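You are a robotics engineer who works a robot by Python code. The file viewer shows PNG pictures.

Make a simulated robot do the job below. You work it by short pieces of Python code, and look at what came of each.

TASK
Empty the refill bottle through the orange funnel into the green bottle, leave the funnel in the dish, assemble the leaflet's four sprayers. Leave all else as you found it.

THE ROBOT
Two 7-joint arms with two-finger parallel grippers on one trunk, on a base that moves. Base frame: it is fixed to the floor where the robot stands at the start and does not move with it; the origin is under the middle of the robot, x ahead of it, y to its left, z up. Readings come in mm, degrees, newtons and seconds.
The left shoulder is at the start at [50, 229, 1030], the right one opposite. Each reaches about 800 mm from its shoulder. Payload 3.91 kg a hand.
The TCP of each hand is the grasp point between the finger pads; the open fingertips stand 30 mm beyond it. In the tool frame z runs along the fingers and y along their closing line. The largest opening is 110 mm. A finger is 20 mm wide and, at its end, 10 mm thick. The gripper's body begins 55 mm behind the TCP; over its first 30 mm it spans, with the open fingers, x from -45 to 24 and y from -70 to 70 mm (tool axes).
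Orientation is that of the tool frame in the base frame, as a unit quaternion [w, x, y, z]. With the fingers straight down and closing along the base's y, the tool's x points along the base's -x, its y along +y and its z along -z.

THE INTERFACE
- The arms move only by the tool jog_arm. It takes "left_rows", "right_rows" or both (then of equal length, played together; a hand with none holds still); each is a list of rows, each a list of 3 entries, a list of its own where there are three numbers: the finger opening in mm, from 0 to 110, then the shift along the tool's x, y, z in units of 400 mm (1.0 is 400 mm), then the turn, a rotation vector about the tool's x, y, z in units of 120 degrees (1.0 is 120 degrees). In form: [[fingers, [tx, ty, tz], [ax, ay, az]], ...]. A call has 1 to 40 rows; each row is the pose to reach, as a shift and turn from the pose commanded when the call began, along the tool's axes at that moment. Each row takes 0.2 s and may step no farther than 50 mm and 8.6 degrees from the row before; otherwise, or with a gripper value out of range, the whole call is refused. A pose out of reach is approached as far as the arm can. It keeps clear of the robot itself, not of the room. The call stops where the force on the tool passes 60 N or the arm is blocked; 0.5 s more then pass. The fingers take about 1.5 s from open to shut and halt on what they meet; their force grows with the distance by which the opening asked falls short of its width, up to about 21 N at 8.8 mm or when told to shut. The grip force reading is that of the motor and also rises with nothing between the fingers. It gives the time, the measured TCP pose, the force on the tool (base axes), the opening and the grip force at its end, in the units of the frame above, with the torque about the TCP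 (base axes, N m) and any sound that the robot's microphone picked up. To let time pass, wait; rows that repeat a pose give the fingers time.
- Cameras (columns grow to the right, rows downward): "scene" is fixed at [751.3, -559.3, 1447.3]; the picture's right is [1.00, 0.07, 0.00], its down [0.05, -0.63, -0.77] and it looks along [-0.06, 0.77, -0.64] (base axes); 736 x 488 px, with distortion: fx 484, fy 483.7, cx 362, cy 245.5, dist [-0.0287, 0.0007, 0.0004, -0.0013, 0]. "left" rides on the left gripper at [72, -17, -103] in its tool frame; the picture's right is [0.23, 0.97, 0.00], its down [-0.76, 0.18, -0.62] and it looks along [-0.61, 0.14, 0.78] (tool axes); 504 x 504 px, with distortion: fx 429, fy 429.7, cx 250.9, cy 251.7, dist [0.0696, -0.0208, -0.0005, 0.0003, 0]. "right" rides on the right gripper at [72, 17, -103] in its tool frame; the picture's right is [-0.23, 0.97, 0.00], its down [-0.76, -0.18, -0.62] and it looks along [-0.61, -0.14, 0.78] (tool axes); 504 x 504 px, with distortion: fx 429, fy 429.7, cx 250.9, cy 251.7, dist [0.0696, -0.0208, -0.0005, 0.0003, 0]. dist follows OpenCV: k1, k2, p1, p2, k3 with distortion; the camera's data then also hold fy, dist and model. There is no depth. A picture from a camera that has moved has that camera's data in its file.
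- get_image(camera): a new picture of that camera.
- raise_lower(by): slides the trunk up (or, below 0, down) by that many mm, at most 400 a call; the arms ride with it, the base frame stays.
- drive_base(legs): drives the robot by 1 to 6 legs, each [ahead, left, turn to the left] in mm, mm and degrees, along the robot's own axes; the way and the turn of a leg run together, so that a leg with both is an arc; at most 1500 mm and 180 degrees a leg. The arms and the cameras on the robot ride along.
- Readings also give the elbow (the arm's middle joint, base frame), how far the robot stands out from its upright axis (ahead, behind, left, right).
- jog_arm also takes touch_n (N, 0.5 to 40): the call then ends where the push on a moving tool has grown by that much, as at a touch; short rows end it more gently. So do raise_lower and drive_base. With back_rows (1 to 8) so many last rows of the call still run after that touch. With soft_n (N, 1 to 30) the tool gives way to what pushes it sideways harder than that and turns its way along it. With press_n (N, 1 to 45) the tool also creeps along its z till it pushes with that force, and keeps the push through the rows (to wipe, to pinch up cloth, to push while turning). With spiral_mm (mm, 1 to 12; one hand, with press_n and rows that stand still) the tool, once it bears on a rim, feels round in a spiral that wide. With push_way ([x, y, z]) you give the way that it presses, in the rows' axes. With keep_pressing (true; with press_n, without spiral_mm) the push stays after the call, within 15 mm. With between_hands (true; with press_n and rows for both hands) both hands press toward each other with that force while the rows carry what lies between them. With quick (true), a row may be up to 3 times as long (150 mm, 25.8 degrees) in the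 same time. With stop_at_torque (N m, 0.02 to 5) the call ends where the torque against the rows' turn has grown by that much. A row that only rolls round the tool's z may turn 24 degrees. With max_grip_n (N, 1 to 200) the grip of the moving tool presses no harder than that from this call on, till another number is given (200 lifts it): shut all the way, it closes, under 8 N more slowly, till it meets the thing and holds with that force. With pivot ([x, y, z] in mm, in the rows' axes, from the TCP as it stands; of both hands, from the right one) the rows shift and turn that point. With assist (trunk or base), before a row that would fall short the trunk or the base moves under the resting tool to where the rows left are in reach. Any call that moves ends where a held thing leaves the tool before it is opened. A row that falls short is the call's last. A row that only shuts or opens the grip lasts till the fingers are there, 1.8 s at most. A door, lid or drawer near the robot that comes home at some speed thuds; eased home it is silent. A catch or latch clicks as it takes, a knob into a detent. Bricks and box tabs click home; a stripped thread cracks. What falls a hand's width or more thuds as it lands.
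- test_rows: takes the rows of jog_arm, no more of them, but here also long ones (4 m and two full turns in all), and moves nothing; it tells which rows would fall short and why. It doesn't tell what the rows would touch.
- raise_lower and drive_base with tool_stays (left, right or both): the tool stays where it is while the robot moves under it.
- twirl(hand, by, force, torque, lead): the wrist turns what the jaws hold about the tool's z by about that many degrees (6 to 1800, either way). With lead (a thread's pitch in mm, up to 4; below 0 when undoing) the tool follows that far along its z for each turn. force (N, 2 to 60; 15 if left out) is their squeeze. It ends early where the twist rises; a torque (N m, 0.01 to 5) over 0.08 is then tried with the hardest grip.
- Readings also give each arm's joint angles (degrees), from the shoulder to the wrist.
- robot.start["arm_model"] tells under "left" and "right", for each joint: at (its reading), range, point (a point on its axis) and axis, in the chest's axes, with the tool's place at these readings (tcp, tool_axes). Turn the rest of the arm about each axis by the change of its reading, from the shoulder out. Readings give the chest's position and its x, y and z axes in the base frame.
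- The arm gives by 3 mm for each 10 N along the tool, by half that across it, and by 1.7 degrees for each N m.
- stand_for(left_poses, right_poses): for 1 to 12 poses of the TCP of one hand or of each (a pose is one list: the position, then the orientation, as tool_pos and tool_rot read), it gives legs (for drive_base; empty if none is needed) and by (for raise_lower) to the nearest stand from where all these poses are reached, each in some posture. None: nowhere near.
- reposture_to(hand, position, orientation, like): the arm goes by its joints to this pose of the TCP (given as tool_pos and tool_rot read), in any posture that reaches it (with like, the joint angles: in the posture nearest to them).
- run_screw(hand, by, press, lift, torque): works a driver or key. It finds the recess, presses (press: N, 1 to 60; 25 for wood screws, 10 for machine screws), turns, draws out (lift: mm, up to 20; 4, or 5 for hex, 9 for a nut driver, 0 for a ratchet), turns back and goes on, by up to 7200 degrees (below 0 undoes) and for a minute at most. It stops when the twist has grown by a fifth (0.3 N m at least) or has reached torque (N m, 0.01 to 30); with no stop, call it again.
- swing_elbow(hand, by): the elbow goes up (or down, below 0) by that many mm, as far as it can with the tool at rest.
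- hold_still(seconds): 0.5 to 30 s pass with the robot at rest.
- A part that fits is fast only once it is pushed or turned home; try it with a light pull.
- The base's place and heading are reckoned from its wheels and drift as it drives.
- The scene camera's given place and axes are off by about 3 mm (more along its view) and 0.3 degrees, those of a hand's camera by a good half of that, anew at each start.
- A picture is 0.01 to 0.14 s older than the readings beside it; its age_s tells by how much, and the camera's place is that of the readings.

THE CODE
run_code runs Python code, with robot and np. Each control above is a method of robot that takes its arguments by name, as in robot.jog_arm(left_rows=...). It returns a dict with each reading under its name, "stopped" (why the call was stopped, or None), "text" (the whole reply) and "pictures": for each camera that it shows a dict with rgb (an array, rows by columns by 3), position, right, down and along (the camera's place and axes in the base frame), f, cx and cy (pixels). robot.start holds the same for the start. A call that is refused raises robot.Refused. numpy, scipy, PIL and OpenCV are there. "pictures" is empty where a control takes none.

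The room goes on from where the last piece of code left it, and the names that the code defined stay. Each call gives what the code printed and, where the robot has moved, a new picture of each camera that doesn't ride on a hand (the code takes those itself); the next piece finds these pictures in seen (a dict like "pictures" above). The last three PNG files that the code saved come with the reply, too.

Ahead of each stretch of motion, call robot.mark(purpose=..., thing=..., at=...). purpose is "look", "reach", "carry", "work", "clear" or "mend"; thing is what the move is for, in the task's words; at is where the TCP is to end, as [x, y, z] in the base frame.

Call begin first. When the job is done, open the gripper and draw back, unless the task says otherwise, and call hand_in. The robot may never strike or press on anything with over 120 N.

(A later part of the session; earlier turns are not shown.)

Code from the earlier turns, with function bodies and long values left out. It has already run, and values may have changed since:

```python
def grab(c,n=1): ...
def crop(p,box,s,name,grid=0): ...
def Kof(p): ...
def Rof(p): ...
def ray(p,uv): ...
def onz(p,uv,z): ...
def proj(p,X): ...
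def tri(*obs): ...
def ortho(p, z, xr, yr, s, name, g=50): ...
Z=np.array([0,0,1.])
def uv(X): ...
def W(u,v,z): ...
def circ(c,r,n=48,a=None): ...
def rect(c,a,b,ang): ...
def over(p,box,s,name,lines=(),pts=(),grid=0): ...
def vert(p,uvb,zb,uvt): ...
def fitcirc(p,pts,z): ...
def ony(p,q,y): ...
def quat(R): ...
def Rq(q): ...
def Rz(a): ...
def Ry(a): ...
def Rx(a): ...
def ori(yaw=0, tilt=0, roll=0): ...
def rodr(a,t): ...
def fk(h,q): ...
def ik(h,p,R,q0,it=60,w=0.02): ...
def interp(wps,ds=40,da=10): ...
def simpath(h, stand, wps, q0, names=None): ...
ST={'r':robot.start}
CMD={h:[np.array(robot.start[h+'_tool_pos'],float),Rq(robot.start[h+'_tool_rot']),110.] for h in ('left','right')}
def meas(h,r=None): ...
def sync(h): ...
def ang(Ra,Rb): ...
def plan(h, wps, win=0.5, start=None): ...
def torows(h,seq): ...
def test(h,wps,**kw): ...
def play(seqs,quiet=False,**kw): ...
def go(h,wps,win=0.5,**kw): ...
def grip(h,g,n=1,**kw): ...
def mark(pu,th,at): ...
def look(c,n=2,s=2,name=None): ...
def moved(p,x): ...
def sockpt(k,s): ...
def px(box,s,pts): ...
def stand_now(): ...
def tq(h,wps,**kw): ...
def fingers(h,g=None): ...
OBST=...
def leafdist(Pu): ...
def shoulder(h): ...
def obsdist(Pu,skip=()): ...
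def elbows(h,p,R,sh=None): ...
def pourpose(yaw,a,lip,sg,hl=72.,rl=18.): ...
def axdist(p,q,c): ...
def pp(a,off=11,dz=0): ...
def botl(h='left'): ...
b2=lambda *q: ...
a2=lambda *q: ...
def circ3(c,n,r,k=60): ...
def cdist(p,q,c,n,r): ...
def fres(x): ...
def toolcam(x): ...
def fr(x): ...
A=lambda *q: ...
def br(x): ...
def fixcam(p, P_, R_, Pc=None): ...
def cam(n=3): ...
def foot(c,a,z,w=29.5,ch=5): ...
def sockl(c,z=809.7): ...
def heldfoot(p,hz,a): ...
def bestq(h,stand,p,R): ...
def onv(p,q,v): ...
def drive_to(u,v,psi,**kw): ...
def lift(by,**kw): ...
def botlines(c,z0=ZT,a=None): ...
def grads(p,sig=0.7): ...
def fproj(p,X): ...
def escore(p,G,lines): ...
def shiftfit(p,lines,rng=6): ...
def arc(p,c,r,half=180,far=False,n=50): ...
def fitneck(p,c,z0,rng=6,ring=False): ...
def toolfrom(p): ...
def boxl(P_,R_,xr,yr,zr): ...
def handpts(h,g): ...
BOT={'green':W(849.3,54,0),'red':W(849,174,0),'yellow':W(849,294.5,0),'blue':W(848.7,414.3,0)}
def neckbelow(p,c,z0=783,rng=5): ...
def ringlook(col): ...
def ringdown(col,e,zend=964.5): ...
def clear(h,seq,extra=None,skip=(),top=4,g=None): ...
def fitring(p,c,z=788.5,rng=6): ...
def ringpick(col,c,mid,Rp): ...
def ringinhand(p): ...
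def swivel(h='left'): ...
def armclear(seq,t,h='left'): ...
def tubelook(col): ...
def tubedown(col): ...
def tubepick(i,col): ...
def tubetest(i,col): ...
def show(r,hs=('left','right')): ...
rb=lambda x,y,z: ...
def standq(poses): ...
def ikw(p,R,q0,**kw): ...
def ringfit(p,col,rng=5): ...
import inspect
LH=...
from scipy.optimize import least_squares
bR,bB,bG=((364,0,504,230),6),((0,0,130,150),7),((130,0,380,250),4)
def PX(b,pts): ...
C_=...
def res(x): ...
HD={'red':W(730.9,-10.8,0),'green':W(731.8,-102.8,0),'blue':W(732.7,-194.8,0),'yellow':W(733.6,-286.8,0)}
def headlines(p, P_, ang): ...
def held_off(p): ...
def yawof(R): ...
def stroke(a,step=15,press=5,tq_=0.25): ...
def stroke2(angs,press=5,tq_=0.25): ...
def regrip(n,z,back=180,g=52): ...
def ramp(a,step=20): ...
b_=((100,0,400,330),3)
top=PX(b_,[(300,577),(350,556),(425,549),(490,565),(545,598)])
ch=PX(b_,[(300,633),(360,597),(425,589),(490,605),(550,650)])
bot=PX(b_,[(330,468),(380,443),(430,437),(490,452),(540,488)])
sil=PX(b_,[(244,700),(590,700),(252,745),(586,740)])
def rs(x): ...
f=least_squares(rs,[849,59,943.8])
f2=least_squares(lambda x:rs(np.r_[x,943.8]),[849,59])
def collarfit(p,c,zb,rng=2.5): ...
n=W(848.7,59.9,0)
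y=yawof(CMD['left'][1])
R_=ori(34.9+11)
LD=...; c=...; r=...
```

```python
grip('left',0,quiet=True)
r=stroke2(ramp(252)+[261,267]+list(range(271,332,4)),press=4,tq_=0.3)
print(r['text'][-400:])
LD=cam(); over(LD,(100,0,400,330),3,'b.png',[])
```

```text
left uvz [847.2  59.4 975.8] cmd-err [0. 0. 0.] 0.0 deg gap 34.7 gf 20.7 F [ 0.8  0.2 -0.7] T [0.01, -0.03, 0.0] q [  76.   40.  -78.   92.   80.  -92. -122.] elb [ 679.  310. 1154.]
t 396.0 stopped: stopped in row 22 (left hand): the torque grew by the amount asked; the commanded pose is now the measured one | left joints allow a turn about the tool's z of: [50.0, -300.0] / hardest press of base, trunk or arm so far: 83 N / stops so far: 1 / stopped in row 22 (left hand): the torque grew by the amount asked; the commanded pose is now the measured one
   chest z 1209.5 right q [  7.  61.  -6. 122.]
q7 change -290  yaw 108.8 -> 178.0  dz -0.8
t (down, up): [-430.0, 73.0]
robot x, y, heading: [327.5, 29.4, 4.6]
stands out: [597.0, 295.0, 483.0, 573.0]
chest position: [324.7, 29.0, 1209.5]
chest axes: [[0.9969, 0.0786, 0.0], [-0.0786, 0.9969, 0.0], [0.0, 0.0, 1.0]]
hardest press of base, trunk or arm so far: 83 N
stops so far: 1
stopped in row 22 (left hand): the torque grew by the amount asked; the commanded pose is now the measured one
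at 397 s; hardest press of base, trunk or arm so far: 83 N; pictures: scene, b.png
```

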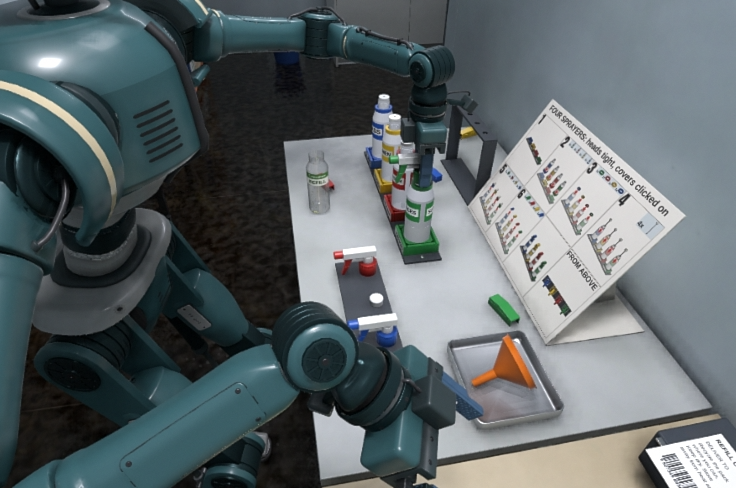

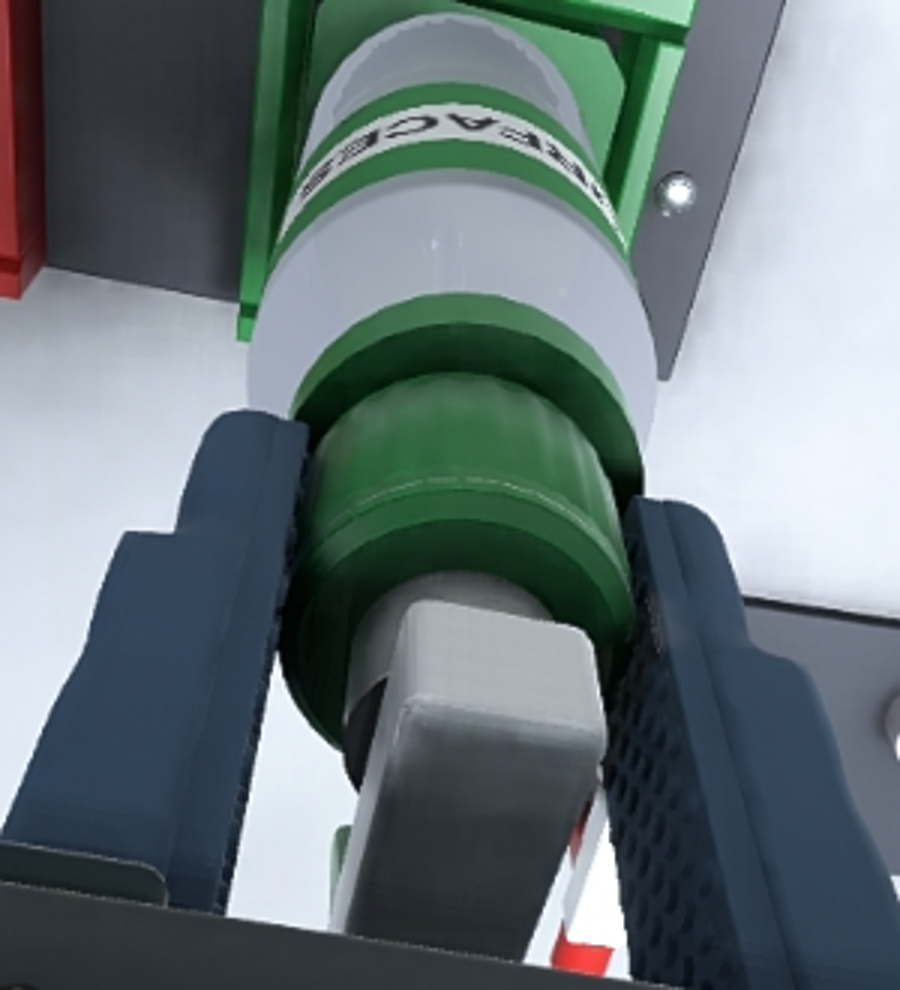

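```python
r=stroke2([1.5*i for i in range(1,11)],press=4,tq_=0.45)
LD2=cam(); over(LD2,(100,0,400,330),3,'b.png',[])
```

```text
left uvz [847.1  59.  975.7] cmd-err [0. 0. 0.] 0.0 deg gap 34.7 gf 21.1 F [0.1 0.1 0.1] T [0.03, 0.01, -0.01] q [  76.   40.  -78.   92.   80.  -92. -124.] elb [ 682.  310. 1154.]
t 400.8 stopped: stopped in row 4 (left hand): the torque grew by the amount asked; the commanded pose is now the measured one | left joints allow a turn about the tool's z of: [40.0, -300.0] / hardest press of base, trunk or arm so far: 83 N / stops so far: 1 / stopped in row 4 (left hand): the torque grew by the amount asked; the commanded pose is now the measured one
   chest z 1209.5 right q [  7.  61.  -6. 122.]
q7 change -2  yaw 178.0 -> 176.5  dz -0.1
at 401 s; hardest press of base, trunk or arm so far: 83 N; pictures: scene, b.png
```

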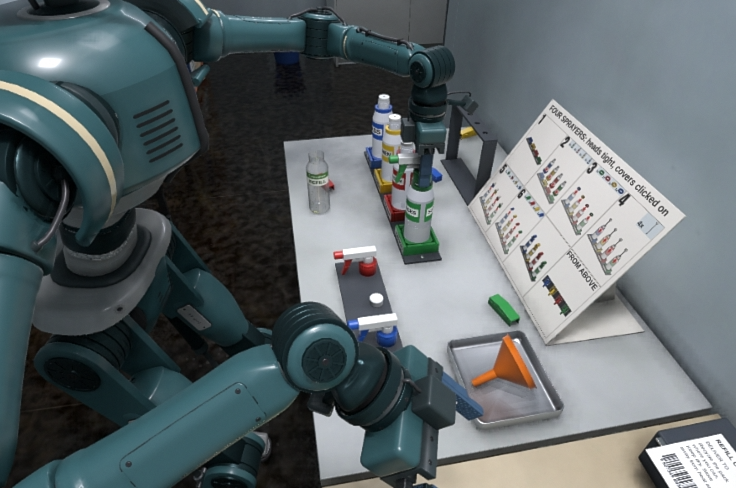

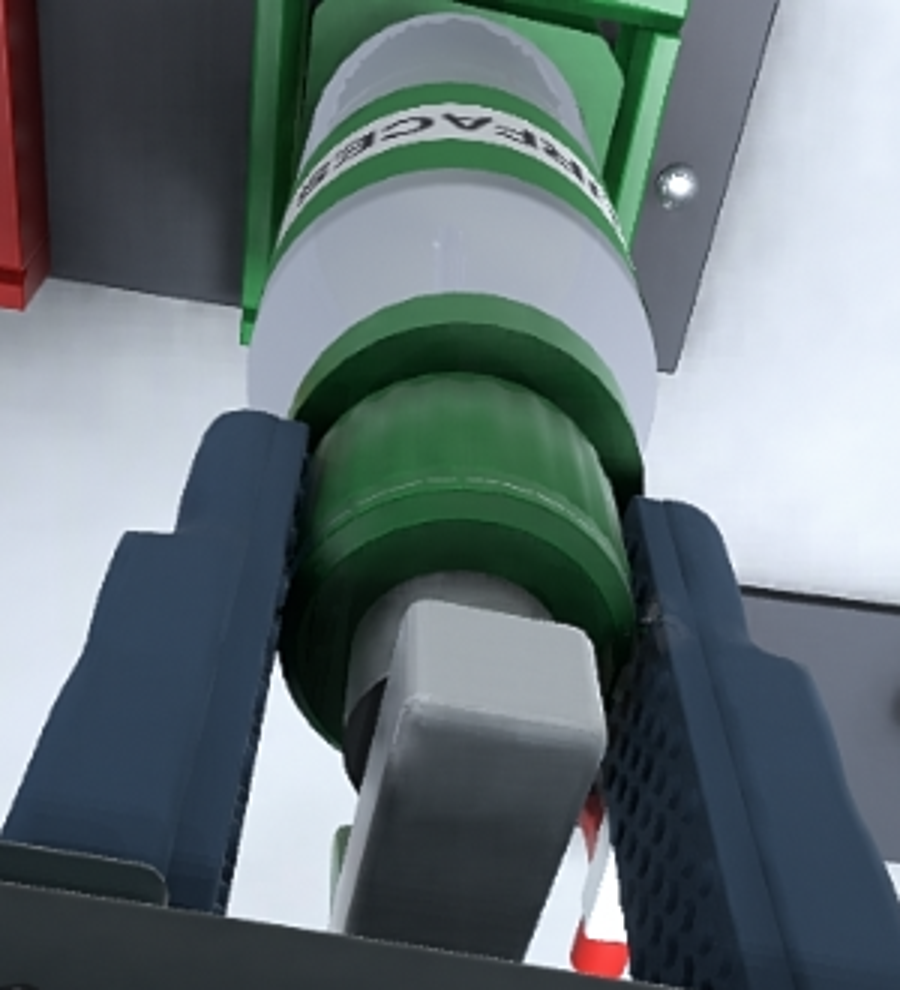

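```python
def addspray(c):
    u_,v_,_=uv(BOT[c]); OBST[c+'H']=('b',u_-68,u_+15,v_-12,v_+12,1004)
addspray('green')
def leave_and_reach(col,yaw,via):
    p0=np.r_[CMD['left'][0][:2],0]; R_=ori(yaw+.8); h=HD[col]; y0=yawof(CMD['left'][1]); y0=y0-360 if y0>0 else y0
    wp=[(p0+Z*1058,None,None,150)]+[(W(*v[:3]),ori(y0+(yaw-y0)*v[3]),None,220) for v in via]+[(h+Z*900,R_,None,170),(h+Z*830,R_,None,130),(h+Z*818,R_,None,50)]
    return wp
OBST.pop('heads',None)
for c in ('red','blue','yellow'):
    u_,v_,_=uv(HD[c]); OBST['hd'+c]=('b',u_-68,u_+15,v_-8,v_+8,844)
wp=leave_and_reach('red',-185,[(760,-15,1052,.7),(735,-28,985,1)])
CMDs=[CMD['left'][0],CMD['left'][1],52]
seq=plan('left',wp,start=CMDs); clear('left',seq[3:],skip=('hdred',),top=6); armclear(seq,swivel()); k,t=tq('left',wp); print(k,t[:200],swivel())
```

```text
clear [('table', (9, 13, [-5.0, 32.0, 25.0])), ('green', (14, 13, [84.0, -20.0, -119.0])), ('greenH', (15, 0, [5.0, -32.0, 25.0])), ('greenN', (19, 13, [84.0, -20.0, -119.0])), ('socks', (65, 13, [5.0, -32.0, 25.0])), ('redN', (84, 0, [5.0, -32.0, 25.0]))]
arm clear at swivel 99 (27, 'greenH', 15, 36, array([ 666.,  276., 1075.]))
17 every row is in reach 99.23116782467325
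at 405 s; hardest press of base, trunk or arm so far: 83 N; pictures: scene
```

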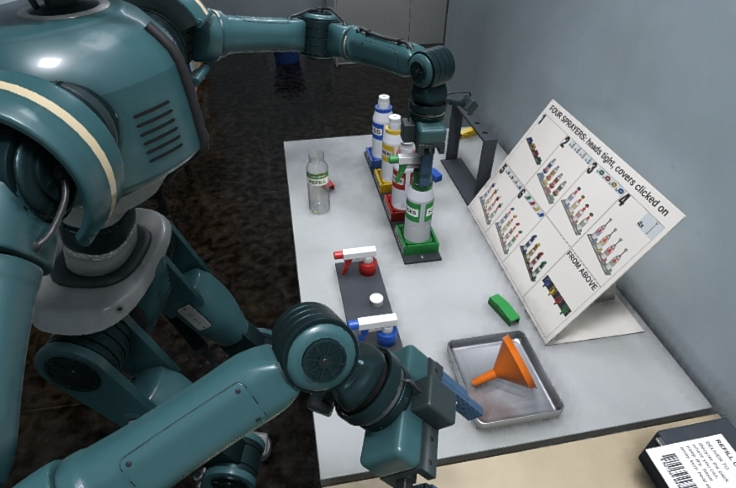

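```python
mark('reach','red spray head',HD['red']+Z*818)
grip('left',52,quiet=True)
r=robot.swing_elbow(hand='left',by=110); ST['r']=r; show(r,['left']); print(swivel())
r=go('left',wp)
LD=cam(); c=collarfit(LD,HD['red'],782)
over(LD,(100,0,400,330),3,'b.png',[arc(LD,c+Z*(782+24.2),18.3,70),arc(LD,c+Z*(782+27.8),16.2,65),arc(LD,c+Z*782.3,18,55)]+headlines(LD,c+Z*782,.8)[:3])
```

```text
left uvz [847.2  59.1 975.8] cmd-err [0.1 0.1 0.1] 0.0 deg gap 51.8 gf 0.2 F [0.3 0.8 0.6] T [0.0, 0.0, -0.02] q [ 104.   37. -117.   92.  101.  -71. -124.] elb [ 687.  298. 1259.]
t 406.8 stopped: None | hardest press of base, trunk or arm so far: 83 N / stops so far: 1
   chest z 1207.8 right q [  7.  61.  -6. 122.]
69.27638253807882
left uvz [733.1 -11.7 816.4] cmd-err [ 2.2 -0.9 -1.6] 0.2 deg gap 51.8 gf 0.0 F [-0.2  1.   0.5] T [0.01, 0.0, 0.01] q [  86.   25. -125.  101.   78.  -55.  -94.] elb [ 713.  235. 1179.]
t 410.6 stopped: None | left joints allow a turn about the tool's z of: [80.0, -320.0] / hardest press of base, trunk or arm so far: 83 N / stops so far: 1
   chest z 1210.2 right q [  7.  61.  -6. 122.]
collar [730.8 -12.6] rel tool [-1.8 -1.6] 2.72
at 411 s; hardest press of base, trunk or arm so far: 83 N; pictures: scene, b.png
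```

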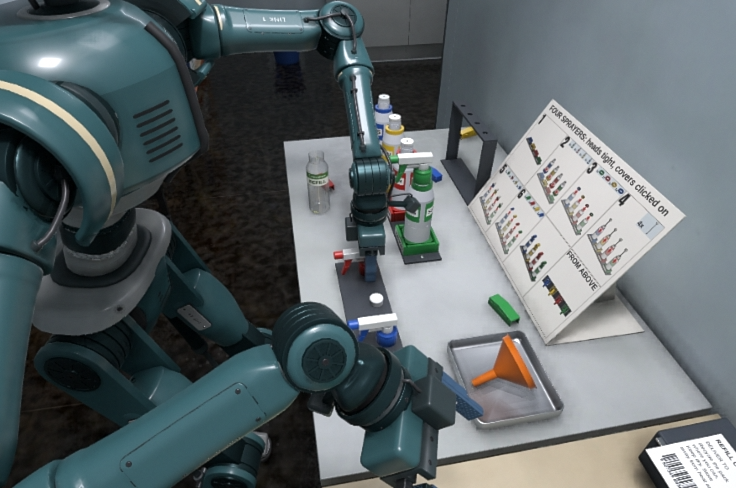

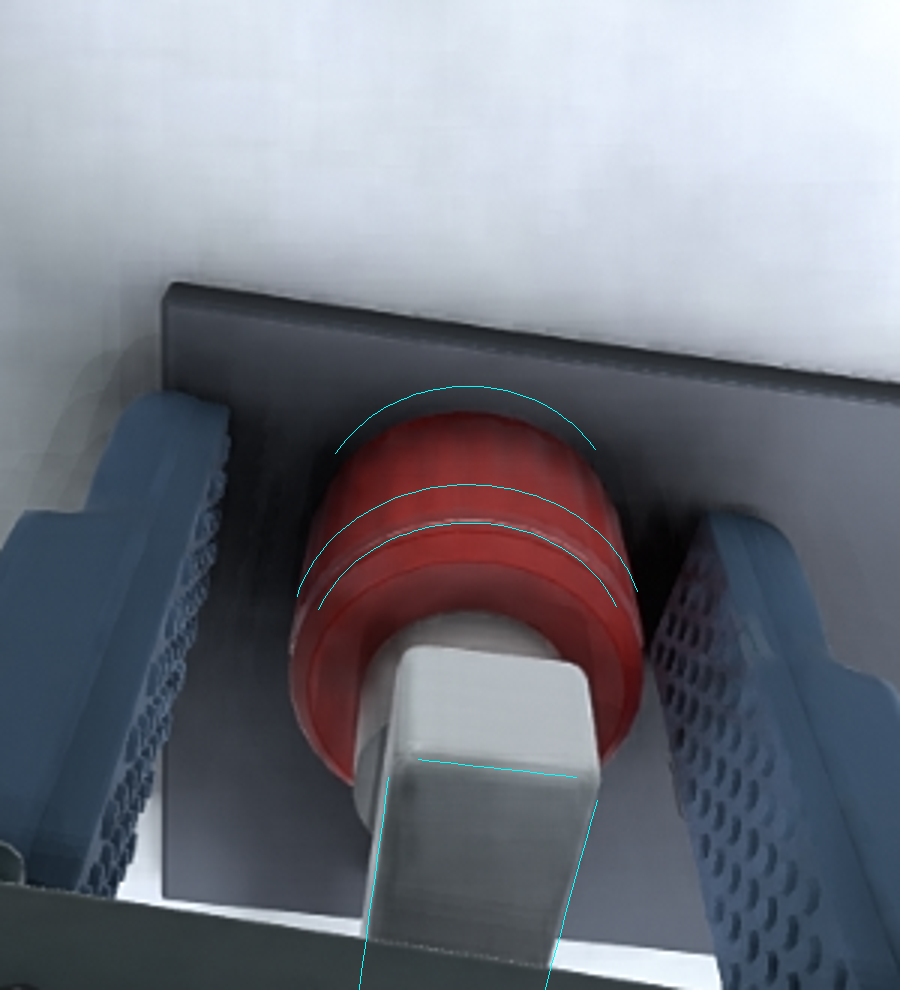

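```python
b_=((100,0,400,330),3)
V2=dict(bot=PX(b_,[(470,411),(400,425),(350,465),(540,430),(585,470)]),top=PX(b_,[(470,520),(400,531),(335,570),(540,535),(605,585),(290,680),(644,660),(320,755)]),ch=PX(b_,[(470,562),(400,572),(335,625),(540,577),(595,630),(309,690),(625,690)]))
def res2(x):
    c=dict(red=x[0:2],green=x[2:4],blue=x[4:6]); r1,z2,r3,z3,r4,z5,z0=x[6:13]; o=[]
    M_=dict(bot=(r1,z0),top=(r1,z2),ch=(r3,z3),sb=(r4,z3),st=(r4,z5))
    for col,D in C_.items():
        for k,q in D.items():
            r,z=M_[k]; o+=[np.linalg.norm(uv(onz(LH,a,z))[:2]-c[col])-r for a in q]
    for k,q in V2.items():
        r,z=M_[k]; o+=[np.linalg.norm(uv(onz(LD,a,z))[:2]-c['red'])-r for a in q]
    o+=list((c['red']+c['blue']-2*c['green'])*.5)
    return o
f=least_squares(res2,[727,-12,727,-101,727,-190,18,805,15,808,10,825,785]); print(f.x.round(1),np.std(f.fun)); print(uv(LD['P']))
HX=f.x
print('green top',[uv(onz(LH,a,848))[:2].round(1).tolist() for a in PX(bG,[(482,0),(365,665),(682,30),(510,700),(372,682),(500,706)])])
for z in (844,846,848,850): print(z,[uv(onz(LD,a,z))[:2].round(1).tolist() for a in PX(b_,[(395,768),(598,790),(368,935),(552,960)])],[uv(onz(LH,a,z))[:2].round(1).tolist() for a in PX(bR,[(340,1245),(527,1283)])])
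```

```text
[ 729.4  -12.7  730.3 -102.9  731.3 -193.1   18.   810.4   15.8  813.8   10.5  828.   786.5] 0.2326483360080104
[732.5 -11.  816.9]
green top [[682.8, -112.3], [741.6, -110.9], [681.2, -96.2], [742.1, -95.6], [743.3, -109.9], [743.0, -96.5]]
844 [[744.0, -4.8], [744.3, -20.2], [726.0, -4.8], [725.4, -20.5]] [[744.0, -20.6], [744.1, -5.6]]
846 [[745.6, -4.6], [745.9, -19.6], [728.1, -4.6], [727.5, -19.9]] [[743.0, -21.8], [743.1, -7.0]]
848 [[747.3, -4.5], [747.5, -19.1], [730.2, -4.5], [729.6, -19.4]] [[741.9, -23.0], [742.0, -8.4]]
850 [[748.9, -4.4], [749.1, -18.5], [732.3, -4.4], [731.7, -18.8]] [[740.9, -24.2], [741.0, -9.8]]
at 411 s; hardest press of base, trunk or arm so far: 83 N; pictures: none, as the robot has not moved
```

```python
HD={'red':W(729.4,-12.7,0),'green':W(730.3,-102.9,0),'blue':W(731.3,-193.1,0),'yellow':W(732.2,-283.3,0)}
def collarlines(p,c,zb): 
    c=np.r_[c[:2],0]; return [arc(p,c+Z*(zb+23.9),18,70,n=50),arc(p,c+Z*(zb+27.3),15.8,65,n=50),arc(p,c+Z*zb,18,55,n=30)]
def collarfit(p,c,zb,rng=2):
    c=np.r_[c[:2],0]; d,s=shiftfit(p,collarlines(p,c,zb),rng); print('collar',uv(c+d)[:2],'rel tool',uv(c+d-p['P'])[:2],'%.2f'%s); return c+d
go('left',[(W(728.8,-12.5,821.5),None,None,30)],win=0.2,quiet=True)
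grip('left',0)
LD=cam(); c=collarfit(LD,LD['P'],786.5); off=LD['R'].T@(c+Z*786.5-LD['P']); print('collar bottom in tool',off.round(1))
over(LD,(100,0,400,330),3,'a.png',collarlines(LD,c,786.5))
def held(offset):
    # spheres of the held head in the tool frame; nozzle away from the camera, turned by offset
    e=np.array([-np.cos(np.radians(offset)),-np.sin(np.radians(offset)),0])
    return np.array([[*(e*x)[:2],-19,10] for x in range(-10,70,10)]+[[0,0,17,18],[*(e*45)[:2],8,7],[*(e*55)[:2],24,5]],float)
BOT['red']=BOT['red']+W(-1.9,1,0); n=BOT['red']
c0=np.r_[CMD['left'][0][:2],0]
wp=[(c0+Z*850,None,None,80),(W(727,-30,905),None,None,140),(W(727,-35,1000),ori(-165),None,150),(W(735,-10,1062),ori(-120),None,150),(W(790,110,1066),ori(-50),None,150),(n+Z*1048,ori(-5),None,150),(n+Z*1035,ori(8),None,100)]
seq=plan('left',wp); clear('left',seq,held(-5),skip=('hdred','table'),top=6); k,t=tq('left',wp); print(k,t[:200])
```

```text
left uvz [730.4 -11.6 821.2] cmd-err [ 1.6  0.9 -0.3] 0.1 deg gap 34.8 gf 20.5 F [0.9 0.4 0.6] T [-0.01, 0.0, 0.02] q [  87.   25. -125.  101.   78.  -56.  -94.] elb [ 718.  234. 1184.]
t 415.8 stopped: None | left joints allow a turn about the tool's z of: [80.0, -320.0] / hardest press of base, trunk or arm so far: 83 N / stops so far: 1
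   chest z 1210.1 right q [  7.  61.  -6. 122.]
collar [729.1 -12.3] rel tool [-0.9 -0.4] 3.33
collar bottom in tool [-0.9  0.5 34.5]
clear [('green', (18, 0, [84.0, -20.0, -119.0])), ('greenN', (21, 0, [84.0, -20.0, -119.0])), ('greenH', (22, 0, [0.0, 0.0, -190.0])), ('redN', (32, 31, [0.0, 0.0, 17.0])), ('socks', (66, 0, [0.0, 0.0, 17.0])), ('red', (72, 31, [0.0, 0.0, 17.0]))]
32 left hand would fall short: row 30, 31, 32 (row 30: joint 7 at its end (1 is at the shoulder); short by 4.0 mm and 138.0 degrees; another posture of the arm reaches the last pose; with assist the robo
at 417 s; hardest press of base, trunk or arm so far: 83 N; pictures: scene, a.png
```

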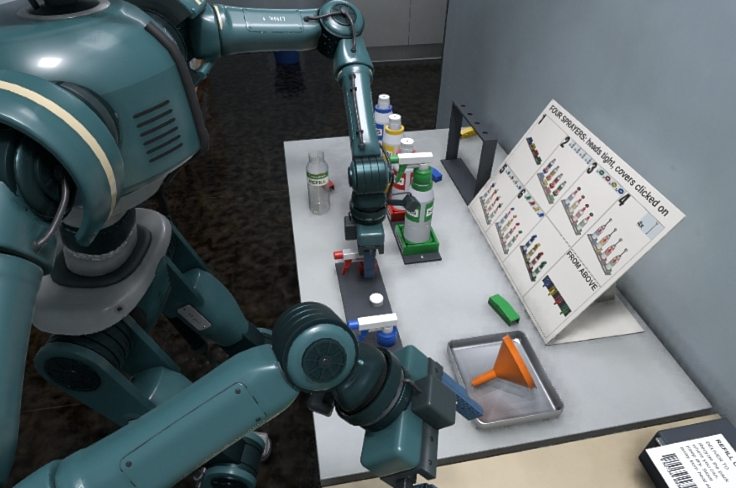

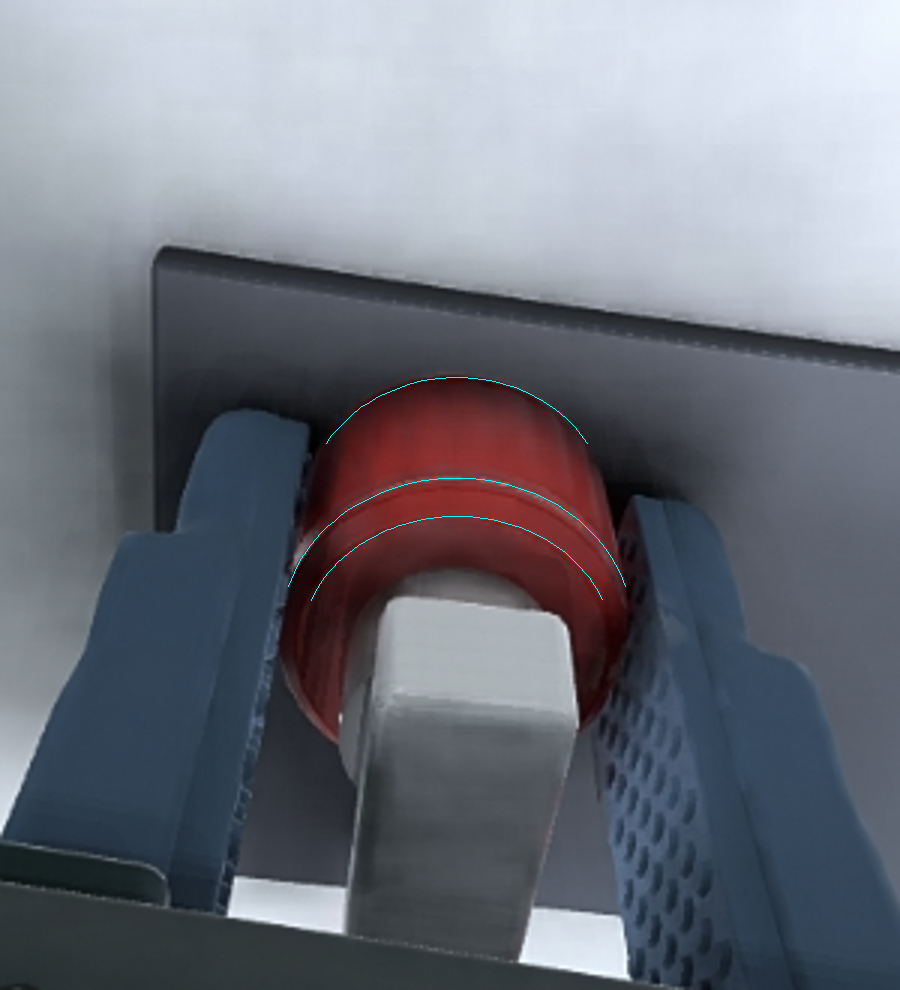

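```python
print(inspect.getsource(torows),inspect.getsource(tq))
_torows=torows
def torows(h,s,*a,**k):
    rows=_torows(h,s,*a,**k); prev=np.zeros(3)
    for r_ in rows:
        v=np.array(r_[2],float); m=np.linalg.norm(v)
        if m>1e-6:
            v=min((v+j*3*v/m for j in (-1,0,1)),key=lambda w:np.linalg.norm(w-prev))
        r_[2]=[float(x) for x in v]; prev=v
    return rows
k,t=tq('left',wp); print(k,t[:200])
if 'short' not in t:
    mark('carry','red spray head',n+Z*1035)
    play({'left':seq})
    LN=cam(); d,s=shiftfit(LN,[arc(LN,n+Z*941.5,21.5,80,n=60),arc(LN,n+Z*941.5,15.2,70,n=50),arc(LN,n+Z*932,21.5,70,n=50),arc(LN,n+Z*967.5,13.7,60,n=40)],3); print(uv(d),s,uv(LN['P']))
    over(LN,(100,0,400,330),3,'b.png',collarlines(LN,LN['P']+LN['R']@off,LN['P'][2]-34.5)+[circ(n+d+Z*941.5,21.5),circ(n+d+Z*967.5,13.7),circ(n+d+Z*932,21.5),circ(n+d+Z*941.5,15.2)])
```

```text
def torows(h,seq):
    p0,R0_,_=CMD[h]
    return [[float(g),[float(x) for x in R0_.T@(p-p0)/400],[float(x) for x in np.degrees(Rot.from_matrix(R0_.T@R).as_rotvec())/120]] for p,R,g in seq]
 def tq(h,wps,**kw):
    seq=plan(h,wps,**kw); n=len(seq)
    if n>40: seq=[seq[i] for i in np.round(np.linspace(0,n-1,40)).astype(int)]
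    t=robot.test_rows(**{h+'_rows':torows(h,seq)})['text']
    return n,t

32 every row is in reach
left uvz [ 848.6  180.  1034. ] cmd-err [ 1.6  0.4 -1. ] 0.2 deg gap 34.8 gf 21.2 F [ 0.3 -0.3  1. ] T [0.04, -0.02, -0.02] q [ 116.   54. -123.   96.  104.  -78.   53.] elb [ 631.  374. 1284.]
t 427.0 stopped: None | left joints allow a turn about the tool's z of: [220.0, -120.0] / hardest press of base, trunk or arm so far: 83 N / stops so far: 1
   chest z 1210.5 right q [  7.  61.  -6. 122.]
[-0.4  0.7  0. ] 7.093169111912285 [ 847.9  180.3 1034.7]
at 428 s; hardest press of base, trunk or arm so far: 83 N; pictures: scene, b.png
```

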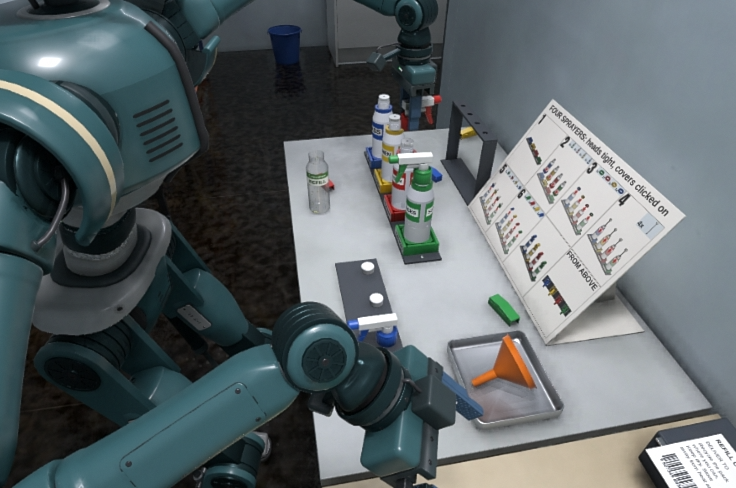

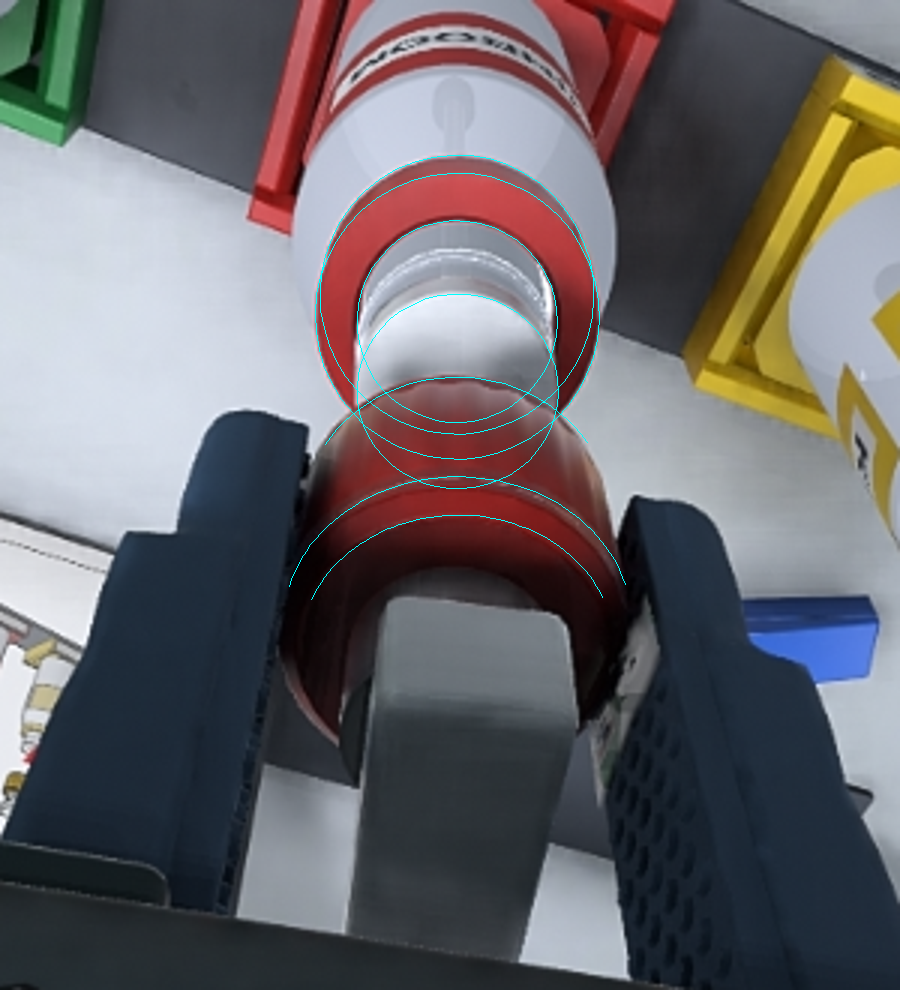

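```python
def seton(n,off):
    R_=CMD['left'][1]; t=n-np.r_[(R_@off)[:2],0]
    r=go('left',[(t+Z*1012,R_,None,60),(t+Z*1006,R_,None,25)],win=0.2,quiet=True)
    r=go('left',[(t+Z*978,R_,None,22)],win=0.1,touch_n=4)
    return meas('left')[0][2]
def first(n,back):
    a=ST['r']['left_joint angles'][6]+168
    r=stroke2(ramp(a),press=4,tq_=0.25)
    if r['stopped']: return None
    zb=949.3-a/120
    r=regrip(n,zb+36.5,back=back)
    LD=cam(); c=collarfit(LD,n,zb)
    over(LD,(100,0,400,330),3,'b.png',collarlines(LD,c,zb)); return a
BOT['red']=n=n+d
mark('work','red spray head',n+Z*980)
z=seton(n,off)
if z<987: a=first(n,337); print(a)
```

```text
left uvz [848.2 179.1 982.9] cmd-err [ 2.5 -0.6  4.9] 0.2 deg gap 34.8 gf 21.0 F [-0.5  0.1  0.8] T [-0.04, -0.01, 0.01] q [ 107.   55. -121.   96.   99.  -73.   54.] elb [ 635.  376. 1262.]
t 431.0 stopped: stopped in row 7 (left hand): the force on the tool changed by as much as was asked; the commanded pose now lies on the row's line, as far along as the tool got | left joints allow a turn about the tool's z of: [220.0, -120.0] / hardest press of base, trunk or arm so far: 83 N / stops so far: 1 / stopped in row 7 (left hand): the force on the tool changed by as much as was asked; the commanded pose now lies on the row's line, as far along as the tool got
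   chest z 1213.0 right q [  6.  61.  -6. 121.]
left uvz [846.3 179.2 981.4] cmd-err [0. 0. 0.] 0.0 deg gap 34.8 gf 21.2 F [ 1.3 -1.9  2.5] T [-0.12, -0.24, 0.02] q [  95.   58. -104.   96.   91.  -80. -167.] elb [ 628.  382. 1220.]
t 434.0 stopped: None | left joints allow a turn about the tool's z of: [0.0, -340.0] / hardest press of base, trunk or arm so far: 83 N / stops so far: 1
   chest z 1213.0 right q [  6.  61.  -6. 121.]
q7 change -221  yaw 7.9 -> 145.6  dz -1.5
left uvz [848.4 180.4 982.5] cmd-err [ 1.9  0.  -1.4] 0.5 deg gap 51.6 gf 0.0 F [0.4 0.5 0.8] T [0.01, -0.02, 0.0] q [ 104.   56. -116.   96.   96.  -75.  170.] elb [ 634.  378. 1245.]
t 439.9 stopped: None | left joints allow a turn about the tool's z of: [340.0, 0.0] / hardest press of base, trunk or arm so far: 83 N / stops so far: 1
   chest z 1210.1 right q [  6.  61.  -6. 122.]
collar [846.9 178.8] rel tool [-0.3 -1.7] 4.45
222.3
at 440 s; hardest press of base, trunk or arm so far: 83 N; pictures: scene, b.png
```

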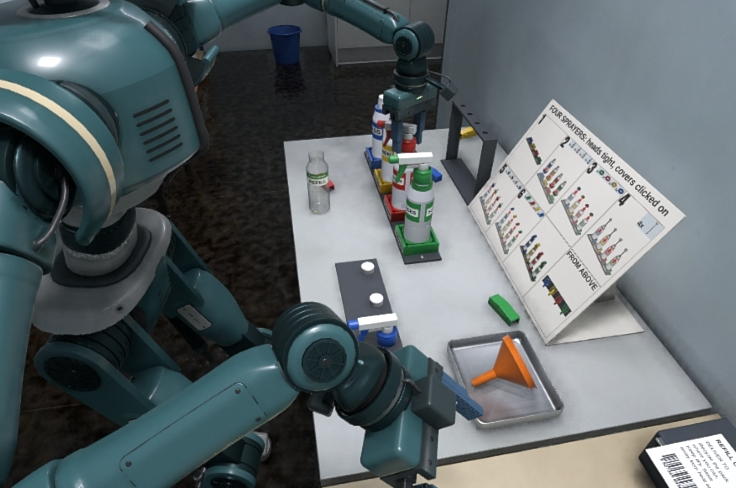

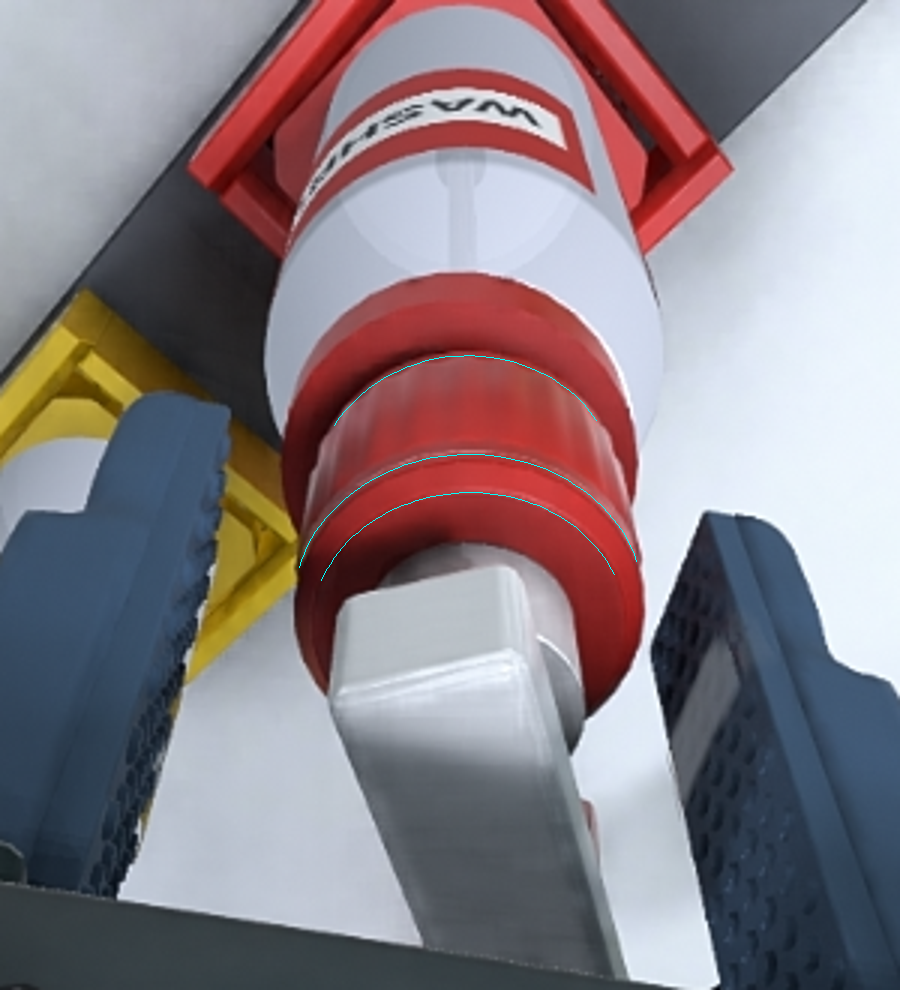

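```python
def final(a):
    grip('left',0,quiet=True)
    mx=ST['r']['left_joint angles'][6]+171; e=540-a-14
    angs=ramp(e-8)+[e]+list(np.arange(e+4,min(mx,e+50),3.2)); 
    r=stroke2(angs,press=4,tq_=0.45)
    LD=cam(); over(LD,(100,0,400,330),3,'b.png',[]); return r
r=final(a)
```

```text
left uvz [846.2 180.3 979.7] cmd-err [0. 0. 0.] 0.0 deg gap 34.7 gf 20.6 F [ 0.7 -0.4 -0.1] T [-0.03, -0.01, -0.01] q [  88.   58.  -95.   96.   88.  -83. -160.] elb [ 630.  389. 1205.]
t 450.2 stopped: stopped in row 25 (left hand): the torque grew by the amount asked; the commanded pose is now the measured one | left joints allow a turn about the tool's z of: [10.0, -330.0] / hardest press of base, trunk or arm so far: 83 N / stops so far: 1 / stopped in row 25 (left hand): the torque grew by the amount asked; the commanded pose is now the measured one
   chest z 1210.0 right q [  6.  61.  -6. 122.]
q7 change -329  yaw 122.7 -> 152.9  dz -3.1
at 451 s; hardest press of base, trunk or arm so far: 83 N; pictures: scene, b.png
```

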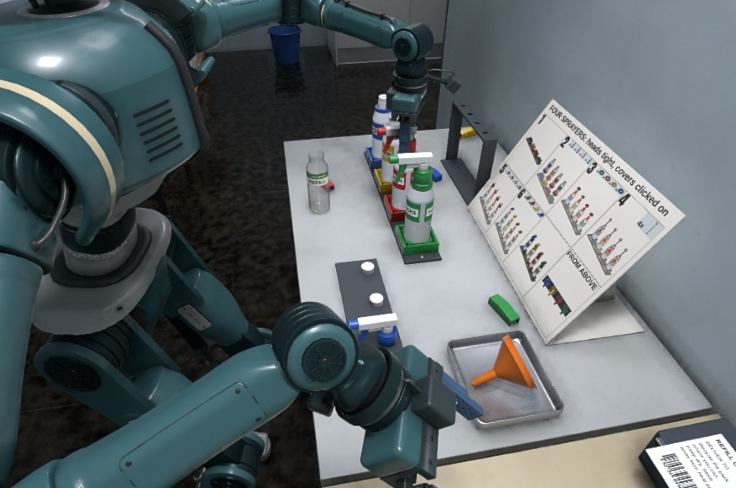

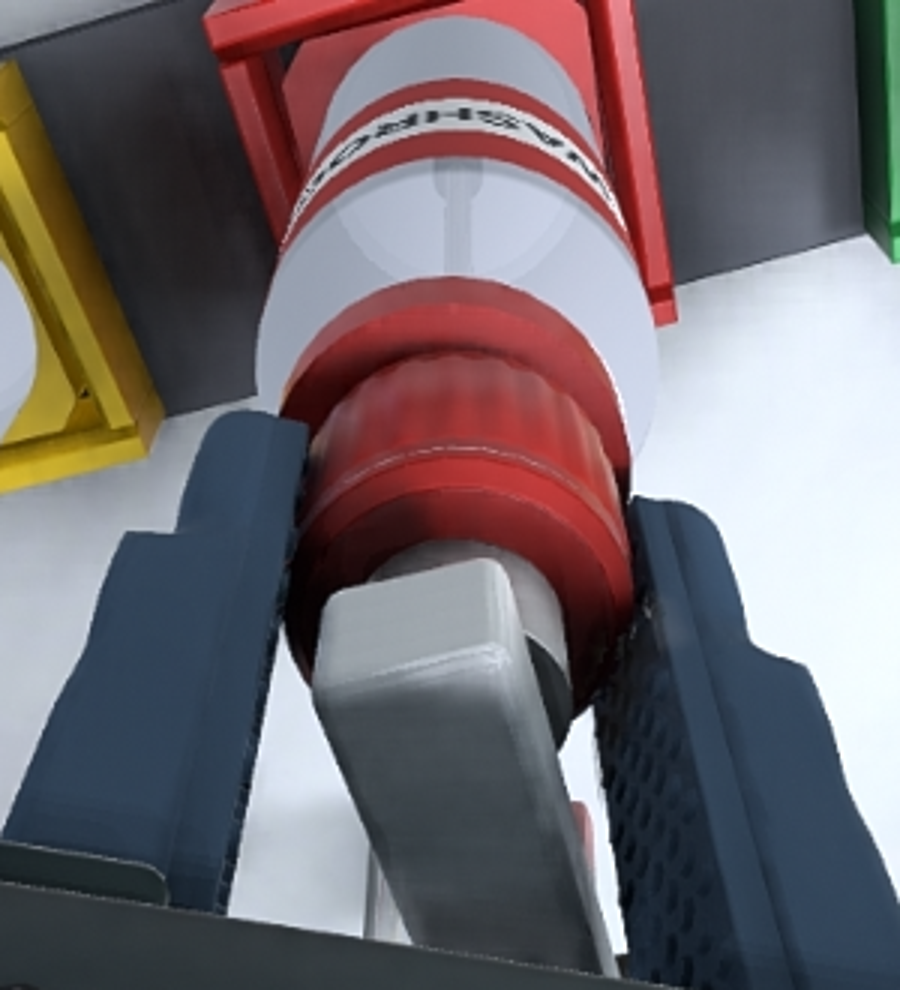

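```python
addspray('red'); OBST.pop('hdred')
for c in ('green','red'): OBST[c+'H']=OBST[c+'H'][:5]+(1009,)
for c in ('blue','yellow'):
    u_,v_,_=uv(HD[c]); OBST['hd'+c]=('b',u_-68,u_+15,v_-8,v_+8,849)
def leave_and_reach(col,yaw,via):
    p0=np.r_[CMD['left'][0][:2],0]; R_=ori(yaw+.6); h=HD[col]; y0=yawof(CMD['left'][1]); y0=y0-360 if y0>0 else y0
    return [(p0+Z*1064,None,None,150)]+[(W(*v[:3]),ori(y0+(yaw-y0)*v[3]),None,220) for v in via]+[(h+Z*905,R_,None,200),(h+Z*834,R_,None,130),(h+Z*822,R_,None,45)]
wp=leave_and_reach('yellow',-150,[(775,10,1066,.45),(735,-240,1000,1)])
seq=plan('left',wp,start=[CMD['left'][0],CMD['left'][1],52]); m=clear('left',seq[3:],skip=('hdyellow','table'),top=5); m2=armclear(seq,swivel()+10); k,t=tq('left',wp); print(k,t[:200],swivel())
if 'short' not in t and m>10 and m2>15:
    mark('reach','yellow spray head',HD['yellow']+Z*822)
    grip('left',52,quiet=True); go('left',wp)
    LD=cam(); c=collarfit(LD,HD['yellow'],786.5)
    over(LD,(100,0,400,330),3,'b.png',collarlines(LD,c,786.5))
```

```text
clear [('redH', (13, 0, [5.0, -32.0, 25.0])), ('dish', (26, 19, [19.0, 55.0, -60.0])), ('greenH', (26, 4, [-5.0, -32.0, 25.0])), ('hdblue', (36, 19, [19.0, -55.0, -60.0])), ('redN', (53, 0, [-5.0, -32.0, 25.0]))]
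arm clear at swivel 96 (106, 'greenH', 18, 68, array([ 657.,    1., 1122.]))
23 every row is in reach 85.70848131441365
left uvz [ 735.8 -284.3  823.2] cmd-err [ 3.6 -1.   1.2] 0.4 deg gap 51.8 gf 0.2 F [-0.4 -0.6 -0.8] T [0.0, -0.02, -0.01] q [  70.  -24. -105.   38.   84.  -72.  -75.] elb [ 639.  -15. 1109.]
t 459.8 stopped: None | left joints allow a turn about the tool's z of: [90.0, -240.0] / hardest press of base, trunk or arm so far: 83 N / stops so far: 1
   chest z 1210.4 right q [  7.  61.  -6. 122.]
collar [ 732.8 -281.8] rel tool [-3.   2.1] 3.20
at 460 s; hardest press of base, trunk or arm so far: 83 N; pictures: scene, b.png
```

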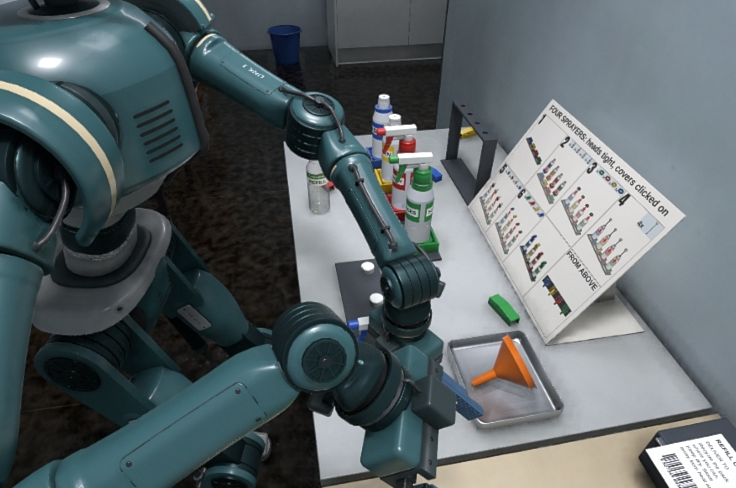

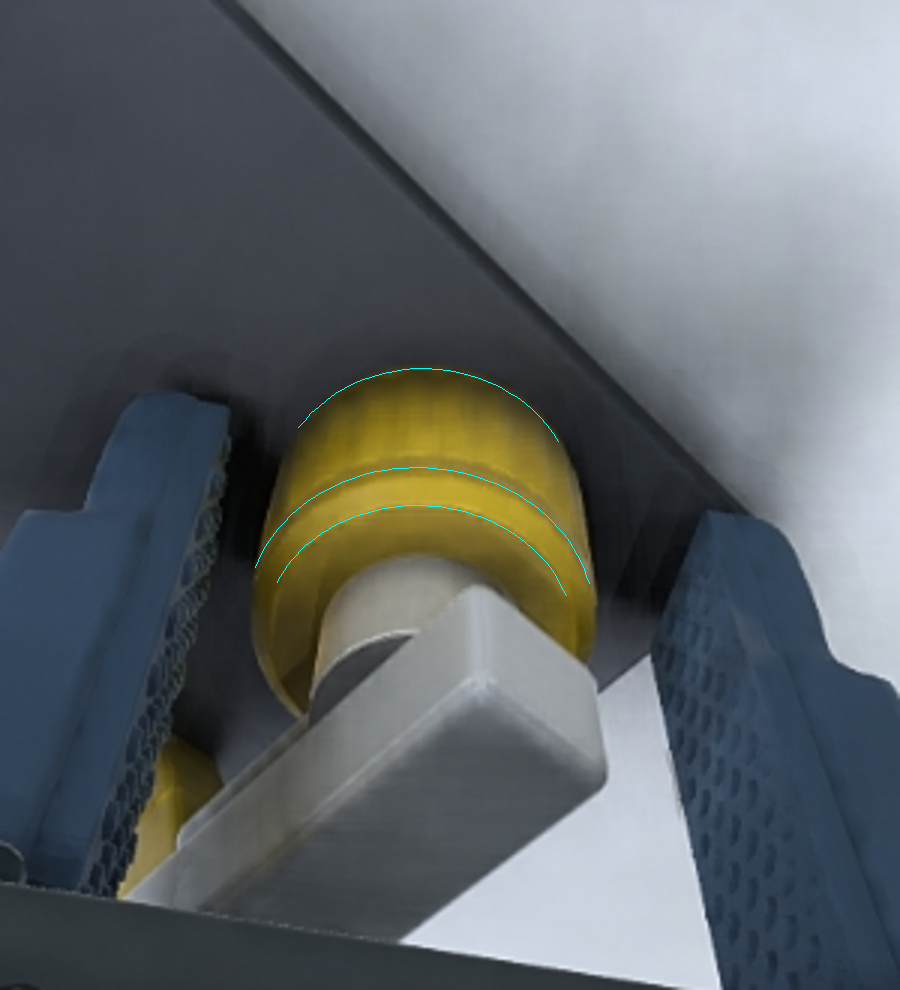

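```python
def ang(p,a,b,za,zb): 
    A,B=[uv(onz(p,q,z)) for q,z in zip(PX(b_,[a,b]),(za,zb))]; return np.degrees(np.arctan2(*(B-A)[[1,0]]))
print('nozzle dir',ang(LD,(425,650),(180,848),829,829))
def pick_and_carry(col,c,offset,via):
    global LD,off,n,d,LN
    go('left',[(CMD['left'][0]+np.r_[(c-LD['P'])[:2],821.5-LD['P'][2]],None,None,30)],win=0.2,quiet=True)
    grip('left',0)
    LD=cam(); c=collarfit(LD,LD['P'],786.5); off=LD['R'].T@(c+Z*786.5-LD['P']); print('collar bottom in tool',off.round(1))
    over(LD,(100,0,400,330),3,'a.png',collarlines(LD,c,786.5))
    n=BOT[col]; c0=np.r_[CMD['left'][0][:2],0]; y1=13+offset; y0=-180+offset
    wp=[(c0+Z*852,None,None,80),(c0+Z*905,ori(y0+8),None,140)]+[(W(*v[:3]),ori(y0+(y1-y0)*v[3]),None,200) for v in via]+[(n+Z*1052,ori(y1-8),None,170),(n+Z*1035,ori(y1),None,90)]
    seq=plan('left',wp); m=clear('left',seq,held(offset),skip=('hd'+col,'table'),top=5); k,t=tq('left',wp); print(k,t[:200])
    if 'short' in t or m<15: return False
    mark('carry',col+' spray head',n+Z*1035)
    play({'left':seq})
    LN=cam(); d,s=shiftfit(LN,[arc(LN,n+Z*941.5,21.5,80,n=60),arc(LN,n+Z*941.5,15.2,70,n=50),arc(LN,n+Z*932,21.5,70,n=50),arc(LN,n+Z*967.5,13.7,60,n=40)],3); print(uv(d),s,uv(LN['P']),uv(n+d))
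    over(LN,(100,0,400,330),3,'b.png',collarlines(LN,LN['P']+LN['R']@off,LN['P'][2]-off[2])+[circ(n+d+Z*941.5,21.5),circ(n+d+Z*967.5,13.7),circ(n+d+Z*932,21.5),circ(n+d+Z*941.5,15.2)]); return True
BOT['yellow']=BOT['yellow']+W(-3.5,1,0)
pick_and_carry('yellow',c,30,[(735,-150,1040,.27),(750,-30,1075,.45),(800,200,1075,.8)])
```

```text
nozzle dir 177.79996535257166
Traceback (most recent call last):
  File "code9", line 55, in grip
    def grip(h,g,n=1,**kw): return play({h:[(CMD[h][0],CMD[h][1],g)]*n},**kw)
                                   ~~~~^^^^^^^^^^^^^^^^^^^^^^^^^^^^^^^^^^^^^^
  File "code9", line 49, in play
    if not quiet or r['stopped']: show(r,list(seqs))
                                  ~~~~^^^^^^^^^^^^^^
  File "code82", line 5, in show
    LOG.append({k:v for k,v in r.items() if k!='pictures'}); _show(r,hs); print('   chest z',r['chest position'][2],'right q',np.round(r['right_joint angles'][:4]))
                                                             ~~~~~^^^^^^
  File "code9", line 13, in show
    print(h,'uvz',uv(p),'cmd-err',uv(p-CMD[h][0]),'%.1f deg'%ang(R,CMD[h][1]),'gap',r[h+'_finger_gap'],'gf',r[h+'_grip_force'],'F',uv(r[h+'_contact_force']),'T',r[h+'_torque'],'q',np.round(r[h+'_joint angles']),'elb',np.round(uv(r[h+'_elbow'])))
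                                                             ~~~^^^^^^^^^^^^^
TypeError: ang() missing 3 required positional arguments: 'b', 'za', and 'zb'
at 465 s; hardest press of base, trunk or arm so far: 83 N; pictures: scene
```

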